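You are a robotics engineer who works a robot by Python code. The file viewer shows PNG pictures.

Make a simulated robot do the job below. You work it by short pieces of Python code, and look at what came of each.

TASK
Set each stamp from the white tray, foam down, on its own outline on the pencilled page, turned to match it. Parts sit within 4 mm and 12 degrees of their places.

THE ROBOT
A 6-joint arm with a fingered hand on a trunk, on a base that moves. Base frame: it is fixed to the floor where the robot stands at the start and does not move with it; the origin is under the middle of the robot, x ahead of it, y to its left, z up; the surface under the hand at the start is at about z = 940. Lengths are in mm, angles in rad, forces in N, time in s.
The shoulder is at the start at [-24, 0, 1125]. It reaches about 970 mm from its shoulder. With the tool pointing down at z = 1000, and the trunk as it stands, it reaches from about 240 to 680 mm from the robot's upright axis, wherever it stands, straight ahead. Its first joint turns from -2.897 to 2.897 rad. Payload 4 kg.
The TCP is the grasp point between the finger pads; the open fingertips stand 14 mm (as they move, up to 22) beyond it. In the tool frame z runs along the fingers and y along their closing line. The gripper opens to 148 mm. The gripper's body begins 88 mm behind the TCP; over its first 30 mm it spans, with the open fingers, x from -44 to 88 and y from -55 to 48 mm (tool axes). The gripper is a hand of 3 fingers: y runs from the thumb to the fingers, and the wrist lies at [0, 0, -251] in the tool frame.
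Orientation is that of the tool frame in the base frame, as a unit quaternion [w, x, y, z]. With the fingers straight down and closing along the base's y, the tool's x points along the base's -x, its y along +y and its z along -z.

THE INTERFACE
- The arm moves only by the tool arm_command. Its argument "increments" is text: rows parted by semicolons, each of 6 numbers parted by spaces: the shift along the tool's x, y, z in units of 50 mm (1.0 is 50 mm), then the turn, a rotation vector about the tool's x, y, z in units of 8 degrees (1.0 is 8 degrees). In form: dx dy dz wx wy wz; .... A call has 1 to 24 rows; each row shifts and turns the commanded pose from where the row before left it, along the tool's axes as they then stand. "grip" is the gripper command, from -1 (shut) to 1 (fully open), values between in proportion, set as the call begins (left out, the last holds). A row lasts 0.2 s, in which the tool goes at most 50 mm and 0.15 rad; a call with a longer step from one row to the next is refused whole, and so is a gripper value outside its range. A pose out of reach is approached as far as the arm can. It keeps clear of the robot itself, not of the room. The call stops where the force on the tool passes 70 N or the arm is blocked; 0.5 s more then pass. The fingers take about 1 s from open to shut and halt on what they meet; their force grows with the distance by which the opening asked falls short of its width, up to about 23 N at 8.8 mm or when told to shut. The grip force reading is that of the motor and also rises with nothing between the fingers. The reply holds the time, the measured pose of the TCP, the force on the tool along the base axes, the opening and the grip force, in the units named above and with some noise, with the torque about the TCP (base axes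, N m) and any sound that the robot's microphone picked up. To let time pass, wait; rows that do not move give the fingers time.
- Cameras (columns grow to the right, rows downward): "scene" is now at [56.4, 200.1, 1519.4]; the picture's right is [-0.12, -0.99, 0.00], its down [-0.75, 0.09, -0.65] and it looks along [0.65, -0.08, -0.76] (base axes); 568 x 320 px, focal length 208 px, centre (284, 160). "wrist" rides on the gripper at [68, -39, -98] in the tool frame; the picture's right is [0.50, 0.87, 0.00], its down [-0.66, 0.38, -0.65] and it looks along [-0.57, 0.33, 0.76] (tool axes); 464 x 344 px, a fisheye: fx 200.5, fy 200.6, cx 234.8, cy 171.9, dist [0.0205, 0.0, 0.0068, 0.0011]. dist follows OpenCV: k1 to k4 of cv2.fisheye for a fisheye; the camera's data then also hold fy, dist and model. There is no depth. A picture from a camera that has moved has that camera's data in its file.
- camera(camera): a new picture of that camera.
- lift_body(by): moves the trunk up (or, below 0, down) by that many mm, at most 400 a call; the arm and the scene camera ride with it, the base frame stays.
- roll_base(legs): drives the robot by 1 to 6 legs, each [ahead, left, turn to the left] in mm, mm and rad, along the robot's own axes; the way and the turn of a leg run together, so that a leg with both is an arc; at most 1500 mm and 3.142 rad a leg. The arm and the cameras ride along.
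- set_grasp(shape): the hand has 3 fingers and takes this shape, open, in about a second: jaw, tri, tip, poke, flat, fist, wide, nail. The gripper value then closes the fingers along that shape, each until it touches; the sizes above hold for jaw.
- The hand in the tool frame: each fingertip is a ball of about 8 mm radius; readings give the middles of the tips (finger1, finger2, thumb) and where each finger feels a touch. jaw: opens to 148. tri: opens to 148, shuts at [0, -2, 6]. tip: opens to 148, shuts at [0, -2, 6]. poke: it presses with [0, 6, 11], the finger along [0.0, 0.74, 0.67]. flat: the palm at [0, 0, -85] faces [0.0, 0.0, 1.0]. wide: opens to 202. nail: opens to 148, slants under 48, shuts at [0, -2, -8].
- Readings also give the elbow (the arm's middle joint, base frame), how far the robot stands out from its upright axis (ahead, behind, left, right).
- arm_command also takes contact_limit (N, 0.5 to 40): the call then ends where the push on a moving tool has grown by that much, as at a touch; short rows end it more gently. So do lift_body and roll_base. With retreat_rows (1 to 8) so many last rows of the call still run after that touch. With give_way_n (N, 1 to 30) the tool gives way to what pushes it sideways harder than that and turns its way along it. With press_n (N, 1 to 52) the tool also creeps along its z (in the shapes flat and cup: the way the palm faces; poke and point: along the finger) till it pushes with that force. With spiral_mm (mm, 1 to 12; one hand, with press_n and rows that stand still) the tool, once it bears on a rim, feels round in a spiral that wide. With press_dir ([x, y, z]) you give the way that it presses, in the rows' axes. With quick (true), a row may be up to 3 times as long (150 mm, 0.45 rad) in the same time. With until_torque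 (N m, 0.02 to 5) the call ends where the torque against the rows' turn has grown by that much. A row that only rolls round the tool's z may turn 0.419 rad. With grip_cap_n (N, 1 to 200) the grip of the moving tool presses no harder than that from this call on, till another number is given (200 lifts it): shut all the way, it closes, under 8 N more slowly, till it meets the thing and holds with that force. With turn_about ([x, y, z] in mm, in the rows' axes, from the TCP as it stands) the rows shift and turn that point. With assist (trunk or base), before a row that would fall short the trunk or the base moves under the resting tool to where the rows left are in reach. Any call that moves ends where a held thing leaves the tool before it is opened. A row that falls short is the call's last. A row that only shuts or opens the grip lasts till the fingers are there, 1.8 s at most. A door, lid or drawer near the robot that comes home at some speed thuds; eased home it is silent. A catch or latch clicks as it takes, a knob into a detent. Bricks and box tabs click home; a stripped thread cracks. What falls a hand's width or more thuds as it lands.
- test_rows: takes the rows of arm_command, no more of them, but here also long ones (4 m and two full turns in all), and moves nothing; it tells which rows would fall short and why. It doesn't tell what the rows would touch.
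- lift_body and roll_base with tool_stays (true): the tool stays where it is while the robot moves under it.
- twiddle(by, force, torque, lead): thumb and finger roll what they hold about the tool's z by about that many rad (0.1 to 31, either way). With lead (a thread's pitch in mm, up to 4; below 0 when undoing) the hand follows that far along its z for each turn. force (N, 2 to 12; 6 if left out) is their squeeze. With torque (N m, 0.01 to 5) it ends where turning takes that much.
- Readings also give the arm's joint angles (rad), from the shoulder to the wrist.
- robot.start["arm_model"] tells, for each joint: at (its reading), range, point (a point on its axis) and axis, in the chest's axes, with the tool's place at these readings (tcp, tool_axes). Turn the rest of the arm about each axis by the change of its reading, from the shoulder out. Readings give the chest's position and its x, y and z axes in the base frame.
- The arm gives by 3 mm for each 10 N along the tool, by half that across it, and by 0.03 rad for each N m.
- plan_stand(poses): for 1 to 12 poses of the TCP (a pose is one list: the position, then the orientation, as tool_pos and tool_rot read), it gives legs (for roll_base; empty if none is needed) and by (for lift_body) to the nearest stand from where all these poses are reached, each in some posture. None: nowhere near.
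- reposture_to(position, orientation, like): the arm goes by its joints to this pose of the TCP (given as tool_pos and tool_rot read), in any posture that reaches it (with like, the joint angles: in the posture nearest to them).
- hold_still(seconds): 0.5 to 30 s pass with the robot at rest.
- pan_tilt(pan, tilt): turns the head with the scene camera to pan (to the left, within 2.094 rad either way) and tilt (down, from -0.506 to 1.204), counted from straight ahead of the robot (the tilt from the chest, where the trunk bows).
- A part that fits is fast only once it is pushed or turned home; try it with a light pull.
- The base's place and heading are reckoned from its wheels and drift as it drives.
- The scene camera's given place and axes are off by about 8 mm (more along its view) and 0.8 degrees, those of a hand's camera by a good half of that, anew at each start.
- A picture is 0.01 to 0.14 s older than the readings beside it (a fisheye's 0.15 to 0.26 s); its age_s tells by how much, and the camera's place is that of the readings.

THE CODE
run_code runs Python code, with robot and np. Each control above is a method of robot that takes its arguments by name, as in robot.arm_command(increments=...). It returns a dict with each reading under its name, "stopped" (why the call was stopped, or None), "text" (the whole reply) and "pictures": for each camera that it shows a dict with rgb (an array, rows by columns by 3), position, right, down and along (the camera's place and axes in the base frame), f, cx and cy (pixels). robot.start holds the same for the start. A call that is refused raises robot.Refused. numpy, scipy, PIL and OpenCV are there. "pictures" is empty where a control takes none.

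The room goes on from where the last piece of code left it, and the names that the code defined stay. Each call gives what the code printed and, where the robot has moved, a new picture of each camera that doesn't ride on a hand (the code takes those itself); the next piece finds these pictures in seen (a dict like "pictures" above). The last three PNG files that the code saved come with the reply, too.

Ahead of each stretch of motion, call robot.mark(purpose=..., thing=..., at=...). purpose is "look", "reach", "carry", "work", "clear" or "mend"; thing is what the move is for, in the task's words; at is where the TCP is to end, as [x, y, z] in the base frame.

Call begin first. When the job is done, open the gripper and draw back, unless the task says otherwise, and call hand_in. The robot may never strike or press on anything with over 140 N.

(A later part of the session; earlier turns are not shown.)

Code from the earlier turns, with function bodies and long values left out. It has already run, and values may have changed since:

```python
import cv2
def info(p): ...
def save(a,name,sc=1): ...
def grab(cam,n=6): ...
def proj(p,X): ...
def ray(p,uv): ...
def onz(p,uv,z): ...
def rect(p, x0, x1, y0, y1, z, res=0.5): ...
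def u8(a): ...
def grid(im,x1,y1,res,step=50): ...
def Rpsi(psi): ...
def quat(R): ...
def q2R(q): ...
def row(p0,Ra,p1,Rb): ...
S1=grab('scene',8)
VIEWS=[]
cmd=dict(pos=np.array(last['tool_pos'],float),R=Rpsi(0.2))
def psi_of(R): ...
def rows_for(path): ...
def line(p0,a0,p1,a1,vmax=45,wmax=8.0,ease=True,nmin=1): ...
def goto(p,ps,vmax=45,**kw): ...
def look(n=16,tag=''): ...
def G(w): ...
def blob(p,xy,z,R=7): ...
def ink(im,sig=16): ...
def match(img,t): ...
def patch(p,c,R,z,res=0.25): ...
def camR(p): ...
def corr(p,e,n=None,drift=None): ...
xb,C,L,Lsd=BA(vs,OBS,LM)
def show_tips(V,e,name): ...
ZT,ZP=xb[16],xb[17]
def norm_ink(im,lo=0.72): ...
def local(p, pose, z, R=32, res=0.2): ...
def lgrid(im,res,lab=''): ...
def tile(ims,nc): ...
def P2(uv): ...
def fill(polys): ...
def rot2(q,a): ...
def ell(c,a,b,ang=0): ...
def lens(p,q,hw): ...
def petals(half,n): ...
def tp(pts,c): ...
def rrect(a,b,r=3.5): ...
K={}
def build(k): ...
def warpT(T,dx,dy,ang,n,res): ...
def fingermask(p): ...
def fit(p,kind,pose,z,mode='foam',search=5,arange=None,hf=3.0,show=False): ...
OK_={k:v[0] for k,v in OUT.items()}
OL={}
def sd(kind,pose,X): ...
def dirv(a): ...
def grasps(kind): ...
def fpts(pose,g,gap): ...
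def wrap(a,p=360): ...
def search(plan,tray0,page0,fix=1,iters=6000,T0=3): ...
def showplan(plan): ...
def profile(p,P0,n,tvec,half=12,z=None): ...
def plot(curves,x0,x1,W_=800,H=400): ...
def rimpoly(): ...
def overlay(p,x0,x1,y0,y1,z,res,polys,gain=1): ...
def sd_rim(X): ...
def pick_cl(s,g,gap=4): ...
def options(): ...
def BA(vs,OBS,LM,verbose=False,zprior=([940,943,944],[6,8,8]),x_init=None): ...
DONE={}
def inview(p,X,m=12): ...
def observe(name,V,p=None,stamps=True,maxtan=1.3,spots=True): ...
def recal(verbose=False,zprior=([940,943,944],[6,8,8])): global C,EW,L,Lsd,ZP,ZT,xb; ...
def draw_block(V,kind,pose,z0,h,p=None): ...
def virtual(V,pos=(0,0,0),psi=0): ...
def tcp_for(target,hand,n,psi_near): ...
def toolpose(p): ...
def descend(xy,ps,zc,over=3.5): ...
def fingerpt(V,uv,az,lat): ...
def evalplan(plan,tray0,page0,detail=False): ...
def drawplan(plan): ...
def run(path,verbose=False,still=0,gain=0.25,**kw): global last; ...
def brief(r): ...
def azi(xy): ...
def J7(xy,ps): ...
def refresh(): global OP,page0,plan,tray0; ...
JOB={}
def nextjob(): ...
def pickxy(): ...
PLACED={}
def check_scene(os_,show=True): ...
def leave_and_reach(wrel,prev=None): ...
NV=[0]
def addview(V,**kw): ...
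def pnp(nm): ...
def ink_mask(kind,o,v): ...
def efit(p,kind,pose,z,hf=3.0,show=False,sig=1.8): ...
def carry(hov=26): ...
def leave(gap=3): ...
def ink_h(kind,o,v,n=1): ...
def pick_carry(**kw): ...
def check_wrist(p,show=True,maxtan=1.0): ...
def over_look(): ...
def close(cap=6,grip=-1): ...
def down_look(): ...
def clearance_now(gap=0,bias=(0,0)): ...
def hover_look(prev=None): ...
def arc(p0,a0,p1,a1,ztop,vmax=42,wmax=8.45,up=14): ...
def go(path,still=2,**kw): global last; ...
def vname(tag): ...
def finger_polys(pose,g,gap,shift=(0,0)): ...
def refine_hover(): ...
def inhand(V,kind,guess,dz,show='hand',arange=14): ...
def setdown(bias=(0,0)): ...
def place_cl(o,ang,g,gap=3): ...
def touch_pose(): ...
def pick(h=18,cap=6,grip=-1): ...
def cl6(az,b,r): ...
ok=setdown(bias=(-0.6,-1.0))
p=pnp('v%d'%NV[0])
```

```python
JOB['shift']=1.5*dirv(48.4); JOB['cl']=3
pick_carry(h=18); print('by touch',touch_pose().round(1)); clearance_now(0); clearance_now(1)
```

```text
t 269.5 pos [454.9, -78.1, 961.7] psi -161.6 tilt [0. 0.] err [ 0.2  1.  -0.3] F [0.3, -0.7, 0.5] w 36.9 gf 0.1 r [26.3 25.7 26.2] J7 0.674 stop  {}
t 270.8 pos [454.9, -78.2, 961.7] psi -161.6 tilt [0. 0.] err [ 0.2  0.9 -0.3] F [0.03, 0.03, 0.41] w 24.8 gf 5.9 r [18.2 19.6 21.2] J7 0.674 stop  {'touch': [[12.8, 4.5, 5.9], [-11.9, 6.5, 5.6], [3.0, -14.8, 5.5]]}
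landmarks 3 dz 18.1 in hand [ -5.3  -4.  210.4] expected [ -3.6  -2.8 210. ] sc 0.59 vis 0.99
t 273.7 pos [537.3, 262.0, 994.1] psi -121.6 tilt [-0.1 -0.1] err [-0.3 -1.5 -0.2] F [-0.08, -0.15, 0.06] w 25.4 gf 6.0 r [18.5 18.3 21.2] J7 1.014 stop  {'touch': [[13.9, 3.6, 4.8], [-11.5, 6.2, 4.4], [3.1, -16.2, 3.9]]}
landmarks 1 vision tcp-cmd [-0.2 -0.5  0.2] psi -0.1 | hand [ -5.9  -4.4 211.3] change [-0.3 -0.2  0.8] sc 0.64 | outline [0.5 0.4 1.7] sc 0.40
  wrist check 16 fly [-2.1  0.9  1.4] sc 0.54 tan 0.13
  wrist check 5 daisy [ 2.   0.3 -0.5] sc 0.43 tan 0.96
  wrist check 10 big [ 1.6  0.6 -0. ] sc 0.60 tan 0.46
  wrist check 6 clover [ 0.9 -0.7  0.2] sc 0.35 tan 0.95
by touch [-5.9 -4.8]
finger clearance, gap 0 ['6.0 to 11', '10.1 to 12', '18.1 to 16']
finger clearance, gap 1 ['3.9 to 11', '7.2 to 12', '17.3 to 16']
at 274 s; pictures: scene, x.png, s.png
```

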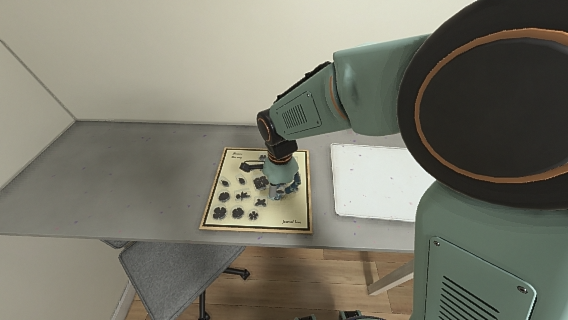

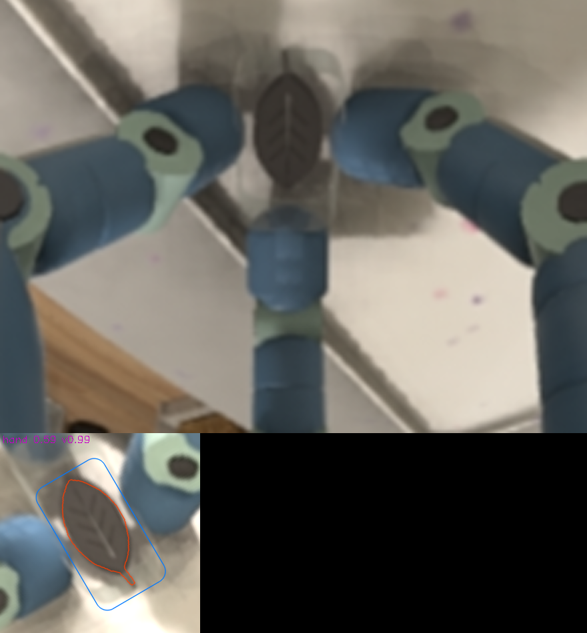

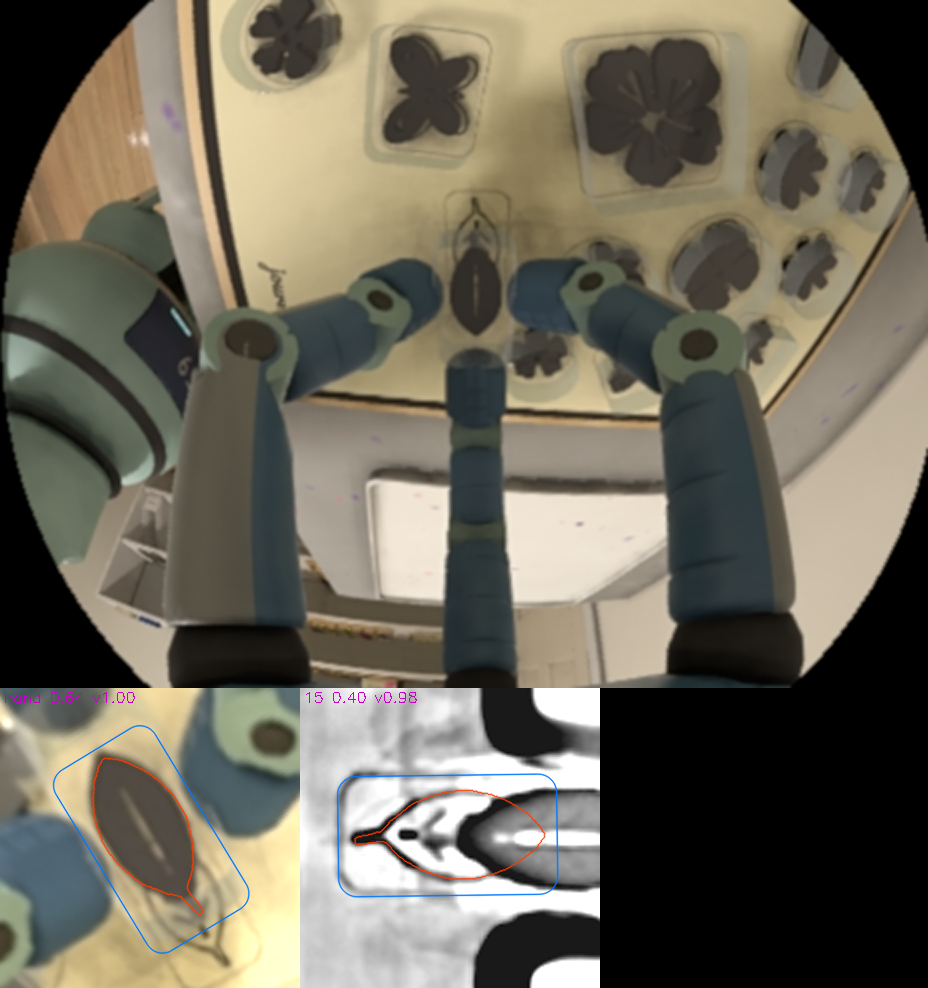

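```python
ok=setdown(); print(ok)
def relative(p,o,show=True):
    # foam against its own pencil lines, in one picture
    kd=OK_[o]; d=K[kd]; f=efit(p,kd,OL[o]+PLACED[o],ZP); R=d['R']+5; res=0.15
    im=local(p,(*OL[o][:2],0),ZP,R,res); n=im.shape[0]; g=np.log(np.clip(im.mean(2),3,None)); h=cv2.GaussianBlur(cv2.morphologyEx(g,cv2.MORPH_CLOSE,np.ones((17,17)))-g,(0,0),1.5)
    def val(x):
        P=rrect(d['blk'][0]-0.1,d['blk'][1]-0.1,5) if 'blk' in d else d['poly']; P=np.vstack([np.linspace(a,b,max(2,int(np.linalg.norm(a-b)*2)),endpoint=False) for a,b in zip(P,np.roll(P,-1,0))])
        w=rot2(P,OL[o][2])+x; return np.clip(cv2.remap(h,((n-1)/2-w[None,:,1]/res).astype(np.float32),((n-1)/2-w[None,:,0]/res).astype(np.float32),cv2.INTER_LINEAR),0,0.12).mean()
    b=max((val(np.array([x,y])),x,y) for x in np.arange(-2,2.01,.1) for y in np.arange(-2,2.01,.1))
    v_=u8(im*(210/np.percentile(im.mean(2),85)))
    for q,ps,col in [(c,np.array([b[1],b[2],OL[o][2]]),(255,0,0)) for c in d['cont']]+[(c,f['pose']-[*OL[o][:2],0],(0,220,255)) for c in d['cont']]:
        w=rot2(q,ps[2])+ps[:2]; cv2.polylines(v_,[np.round(np.stack([(n-1)/2-w[:,1]/res,(n-1)/2-w[:,0]/res],1)*16).astype(np.int32)],True,col,1,cv2.LINE_AA,4)
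    e=f['pose']-OL[o]-[b[1],b[2],0]; dd=np.array([*OL[o][:2],ZP])-p['position']; print(o,'pencil at',np.round(b[1:],1),'foam minus pencil',e.round(1),'dist %.1f'%np.hypot(*e[:2]),'view',(dd[:2]/-dd[2]).round(2))
    return cv2.resize(v_,(500,500))
ims=[relative(pnp(vname(t)),o) for t,o in [('over 10',14),('over 19',14),('down 19',14),('over 10',16),('over 15',16),('down 15',16)]]
save(tile(ims,3),'s.png')
```

```text
t 275.7 pos [538.6, 263.5, 968.5] psi -122.1 tilt [0.1 0.1] err [1.  0.3 4.8] F [-0.1, 0.4, -0.4] w 25.5 gf 5.5 r [18.5 18.3 20.3] J7 1.026 stop stopped in row 8: the force on the tool  {'touch': [[13.4, 4.2, 5.2], [-10.9, 5.8, 5.0], [2.7, -15.2, 4.6]]}
landmarks 1 contact z-expected 0.5 | error by foam [ 1.3 -0.4 -0.4] sc 0.55 by tcp [ 1.3 -0.3  0. ]
True
14 pencil at [ 0.5 -0.5] foam minus pencil [1.9 2.3 0.1] dist 3.0 view [0.04 0.05]
14 pencil at [0.2 0.4] foam minus pencil [2.9 1.3 0.1] dist 3.2 view [ 0.49 -0.35]
14 pencil at [-0.1  0.1] foam minus pencil [3.2 1.1 0.7] dist 3.4 view [ 0.6  -0.41]
16 pencil at [-0.1  0.1] foam minus pencil [-2.  -0.4  1.4] dist 2.1 view [-0.16 -0.36]
16 pencil at [0.1 1. ] foam minus pencil [-2.2 -0.1  1.4] dist 2.2 view [-0.08 -0.1 ]
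16 pencil at [ 0.4 -1.1] foam minus pencil [-2.2 -0.1  1.1] dist 2.2 view [-0.13 -0.12]
at 276 s; pictures: scene, w.png, s.png
```

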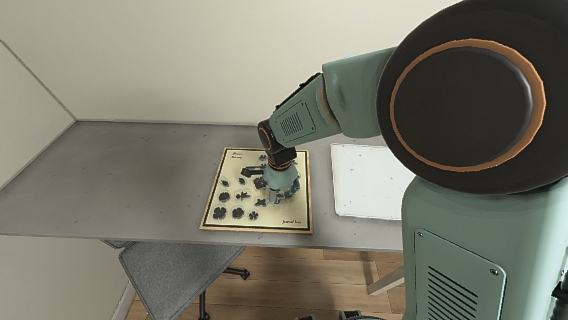

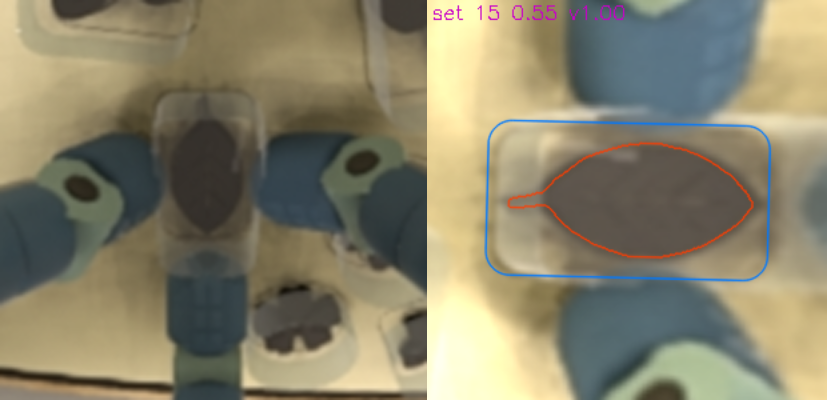

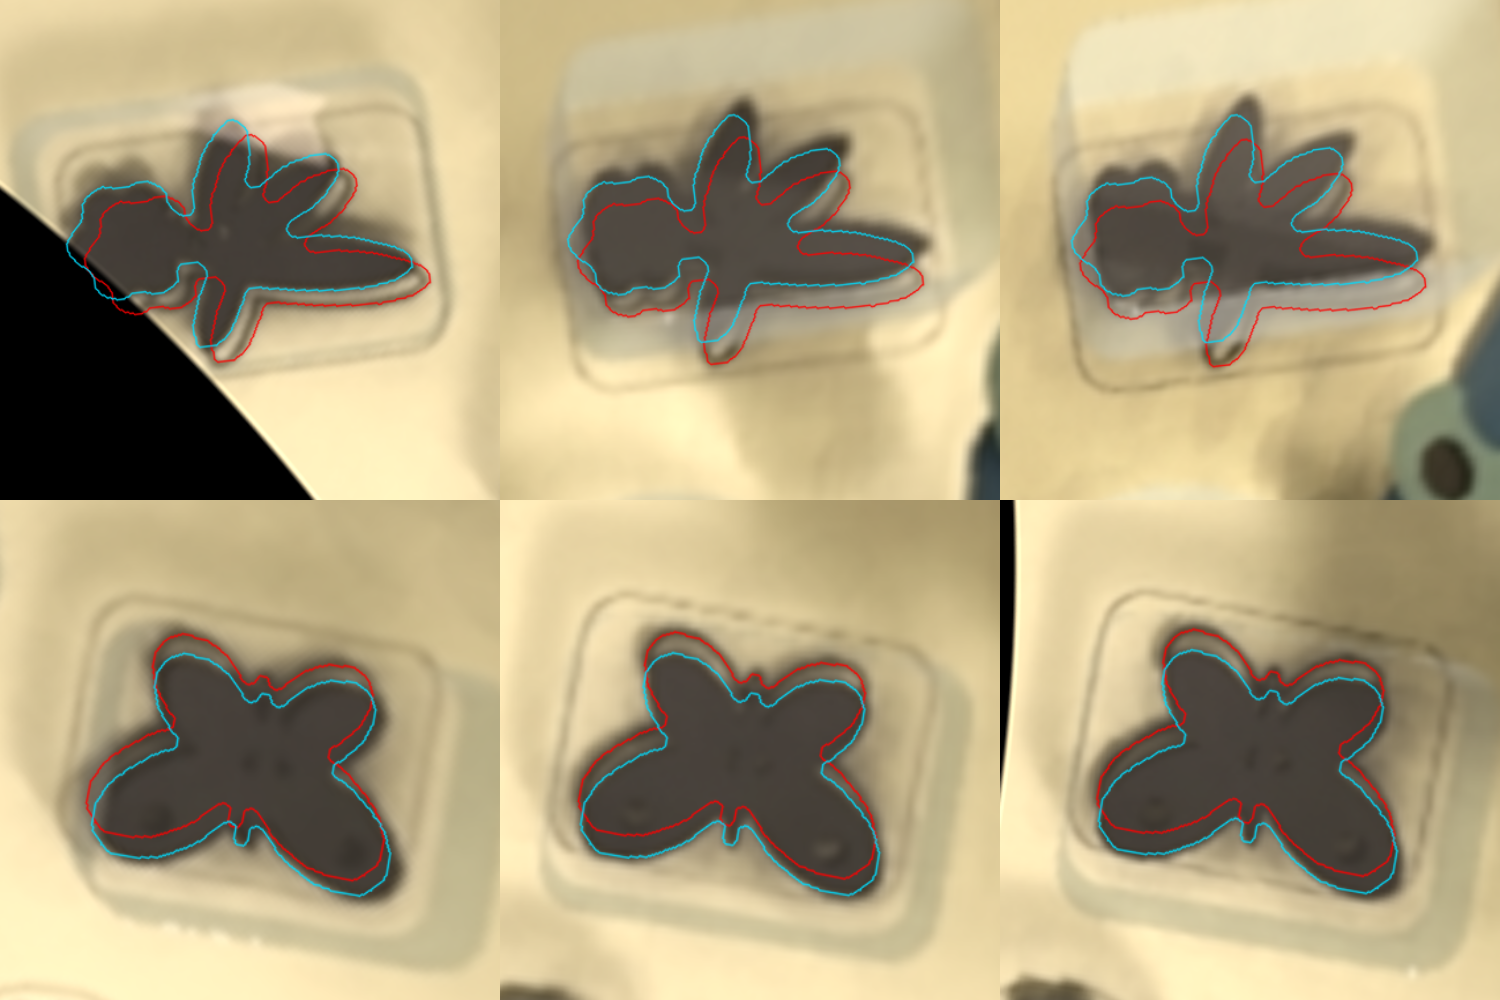

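```python
p0=cmd['pos'].copy(); a0=cmd['psi']
robot.mark(purpose='clear',thing='leaf stamp on its outline; hand clear of the page',at=[500,90,1110])
run([(p0,a0),(p0+[0,0,7],a0),(p0+[0,0,24],a0),(p0+[0,0,45],a0)],grip=G(2*(22.3-8+1.7)),gain=0)
go(line(cmd['pos'],a0,[500,90,1110],-100),grip=1)
p,ims=check_scene(sorted(DONE)); save(tile(ims,5),'w.png')
print('max',max(np.hypot(*e[:2]) for e in PLACED.values()),max(abs(e[2]) for e in PLACED.values()))
S=corr(grab('scene',8),xb[6:12]); save(np.vstack([grid(rect(corr(S1,xb[6:12]),380,820,-340,500,ZP,0.6),820,500,0.6),grid(rect(S,380,820,-340,500,ZP,0.6),820,500,0.6)]),'s.png')
```

```text
t 277.4 pos [537.3, 265.9, 1015.0] psi -122.1 tilt [0.1 0.2] err [-0.3  2.7  1.5] F [-0.3, 0.0, -0.3] w 33.1 gf 0.0 r [24.6 24.1 23.5] J7 1.025 stop  {}
t 279.1 pos [500.6, 91.2, 1111.5] psi -100.0 tilt [-0.2  0. ] err [0.6 1.2 1.5] F [-0.24, 0.13, -0.01] w 147.9 gf 0.0 r [81.9 82.2 82. ] J7 0.178 stop  {}
scene check 1 small [-0.1 -1.1 -1.7] sc 0.89 vis 1.00
scene check 2 daisy [ 1.3 -1.5 -0.8] sc 0.87 vis 1.00
scene check 3 sprig [ 1.4 -1.1  1.4] sc 0.92 vis 1.00
scene check 4 leaf [-0.2 -1.2  1.4] sc 0.95 vis 1.00
scene check 5 daisy [ 0.3 -0.8 -0.2] sc 0.89 vis 1.00
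scene check 6 clover [ 0.4 -1.3  0.6] sc 0.93 vis 1.00
scene check 7 fly [ 1.1 -1.3  0.2] sc 0.95 vis 1.00
scene check 8 leaf [ 0.8 -0.1 -0. ] sc 0.95 vis 1.00
scene check 9 leaf [ 0.3 -1.4 -3.6] sc 0.95 vis 1.00
scene check 10 big [ 0.6 -0.7 -0.3] sc 0.93 vis 1.00
scene check 11 daisy [ 2.4  0.2 -0.5] sc 0.91 vis 1.00
scene check 12 small [0.9 1.  0.3] sc 0.90 vis 1.00
scene check 13 rose [ 1.3 -0.   2.3] sc 0.94 vis 1.00
scene check 14 sprig [2.6 0.7 0.9] sc 0.94 vis 1.00
scene check 15 leaf [1.8 1.4 0.1] sc 0.93 vis 1.00
scene check 16 fly [-1.2 -0.2  1.8] sc 0.96 vis 1.00
scene check 17 clover [ 0.7 -1.1  0.4] sc 0.95 vis 1.00
scene check 18 rose [ 1.  -0.4  0.7] sc 0.95 vis 1.00
scene check 19 small [ 0.7 -1.2  0.8] sc 0.94 vis 1.00
max 2.6529855132900124 3.6211028727904946
at 279 s; pictures: scene, w.png, s.png
```

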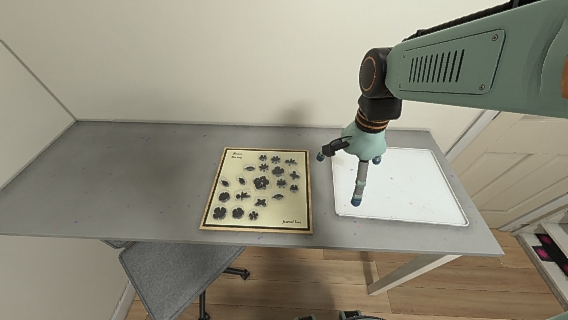

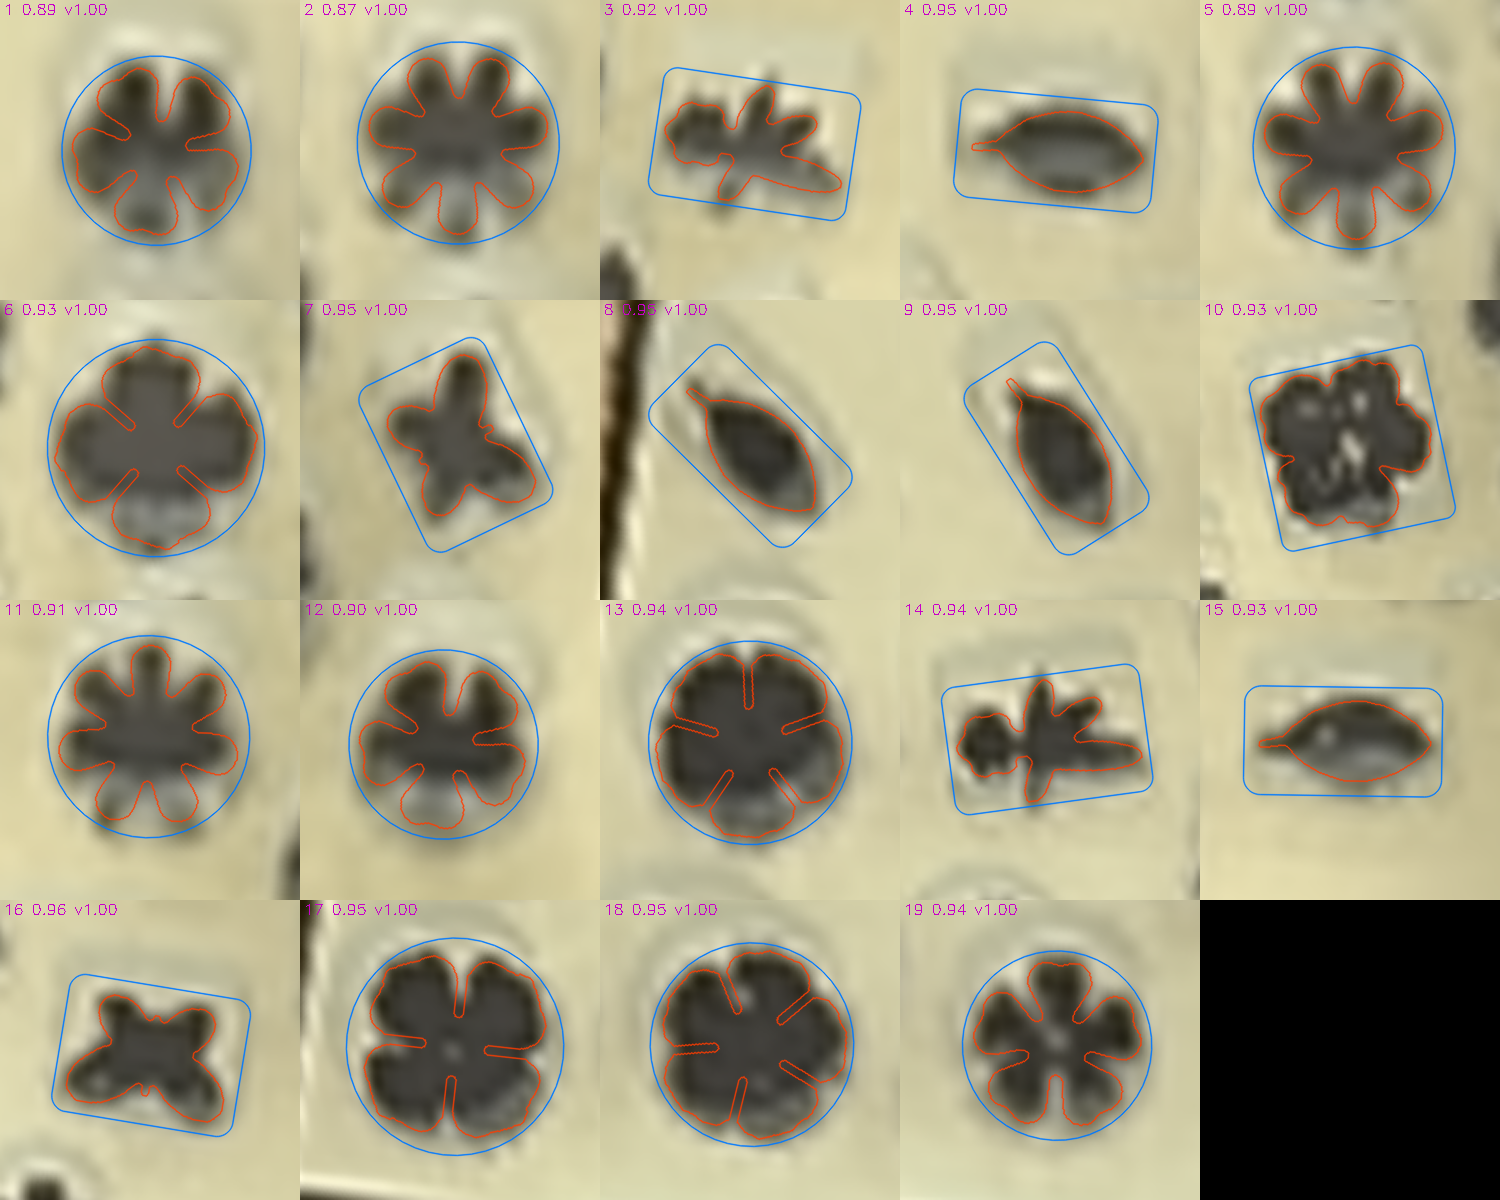

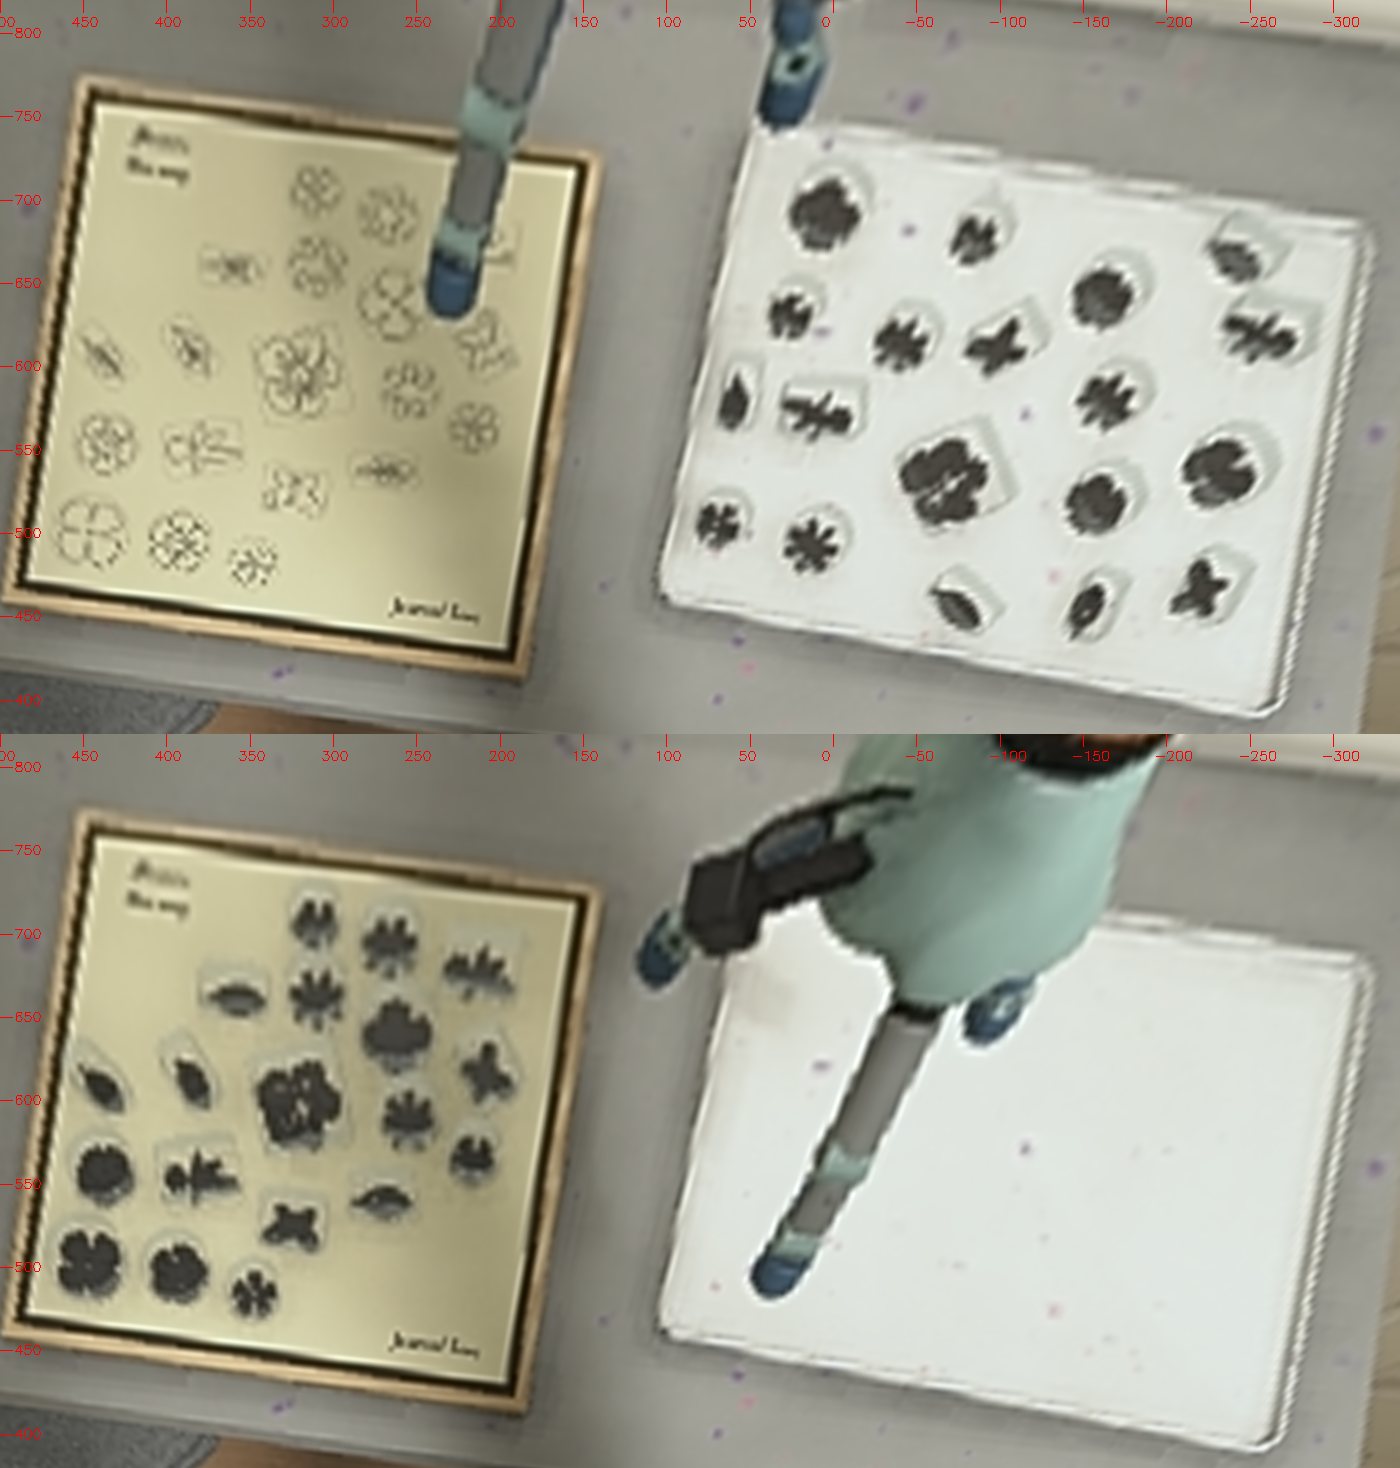

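Request:
hand_in()

```text
Handed in.
```

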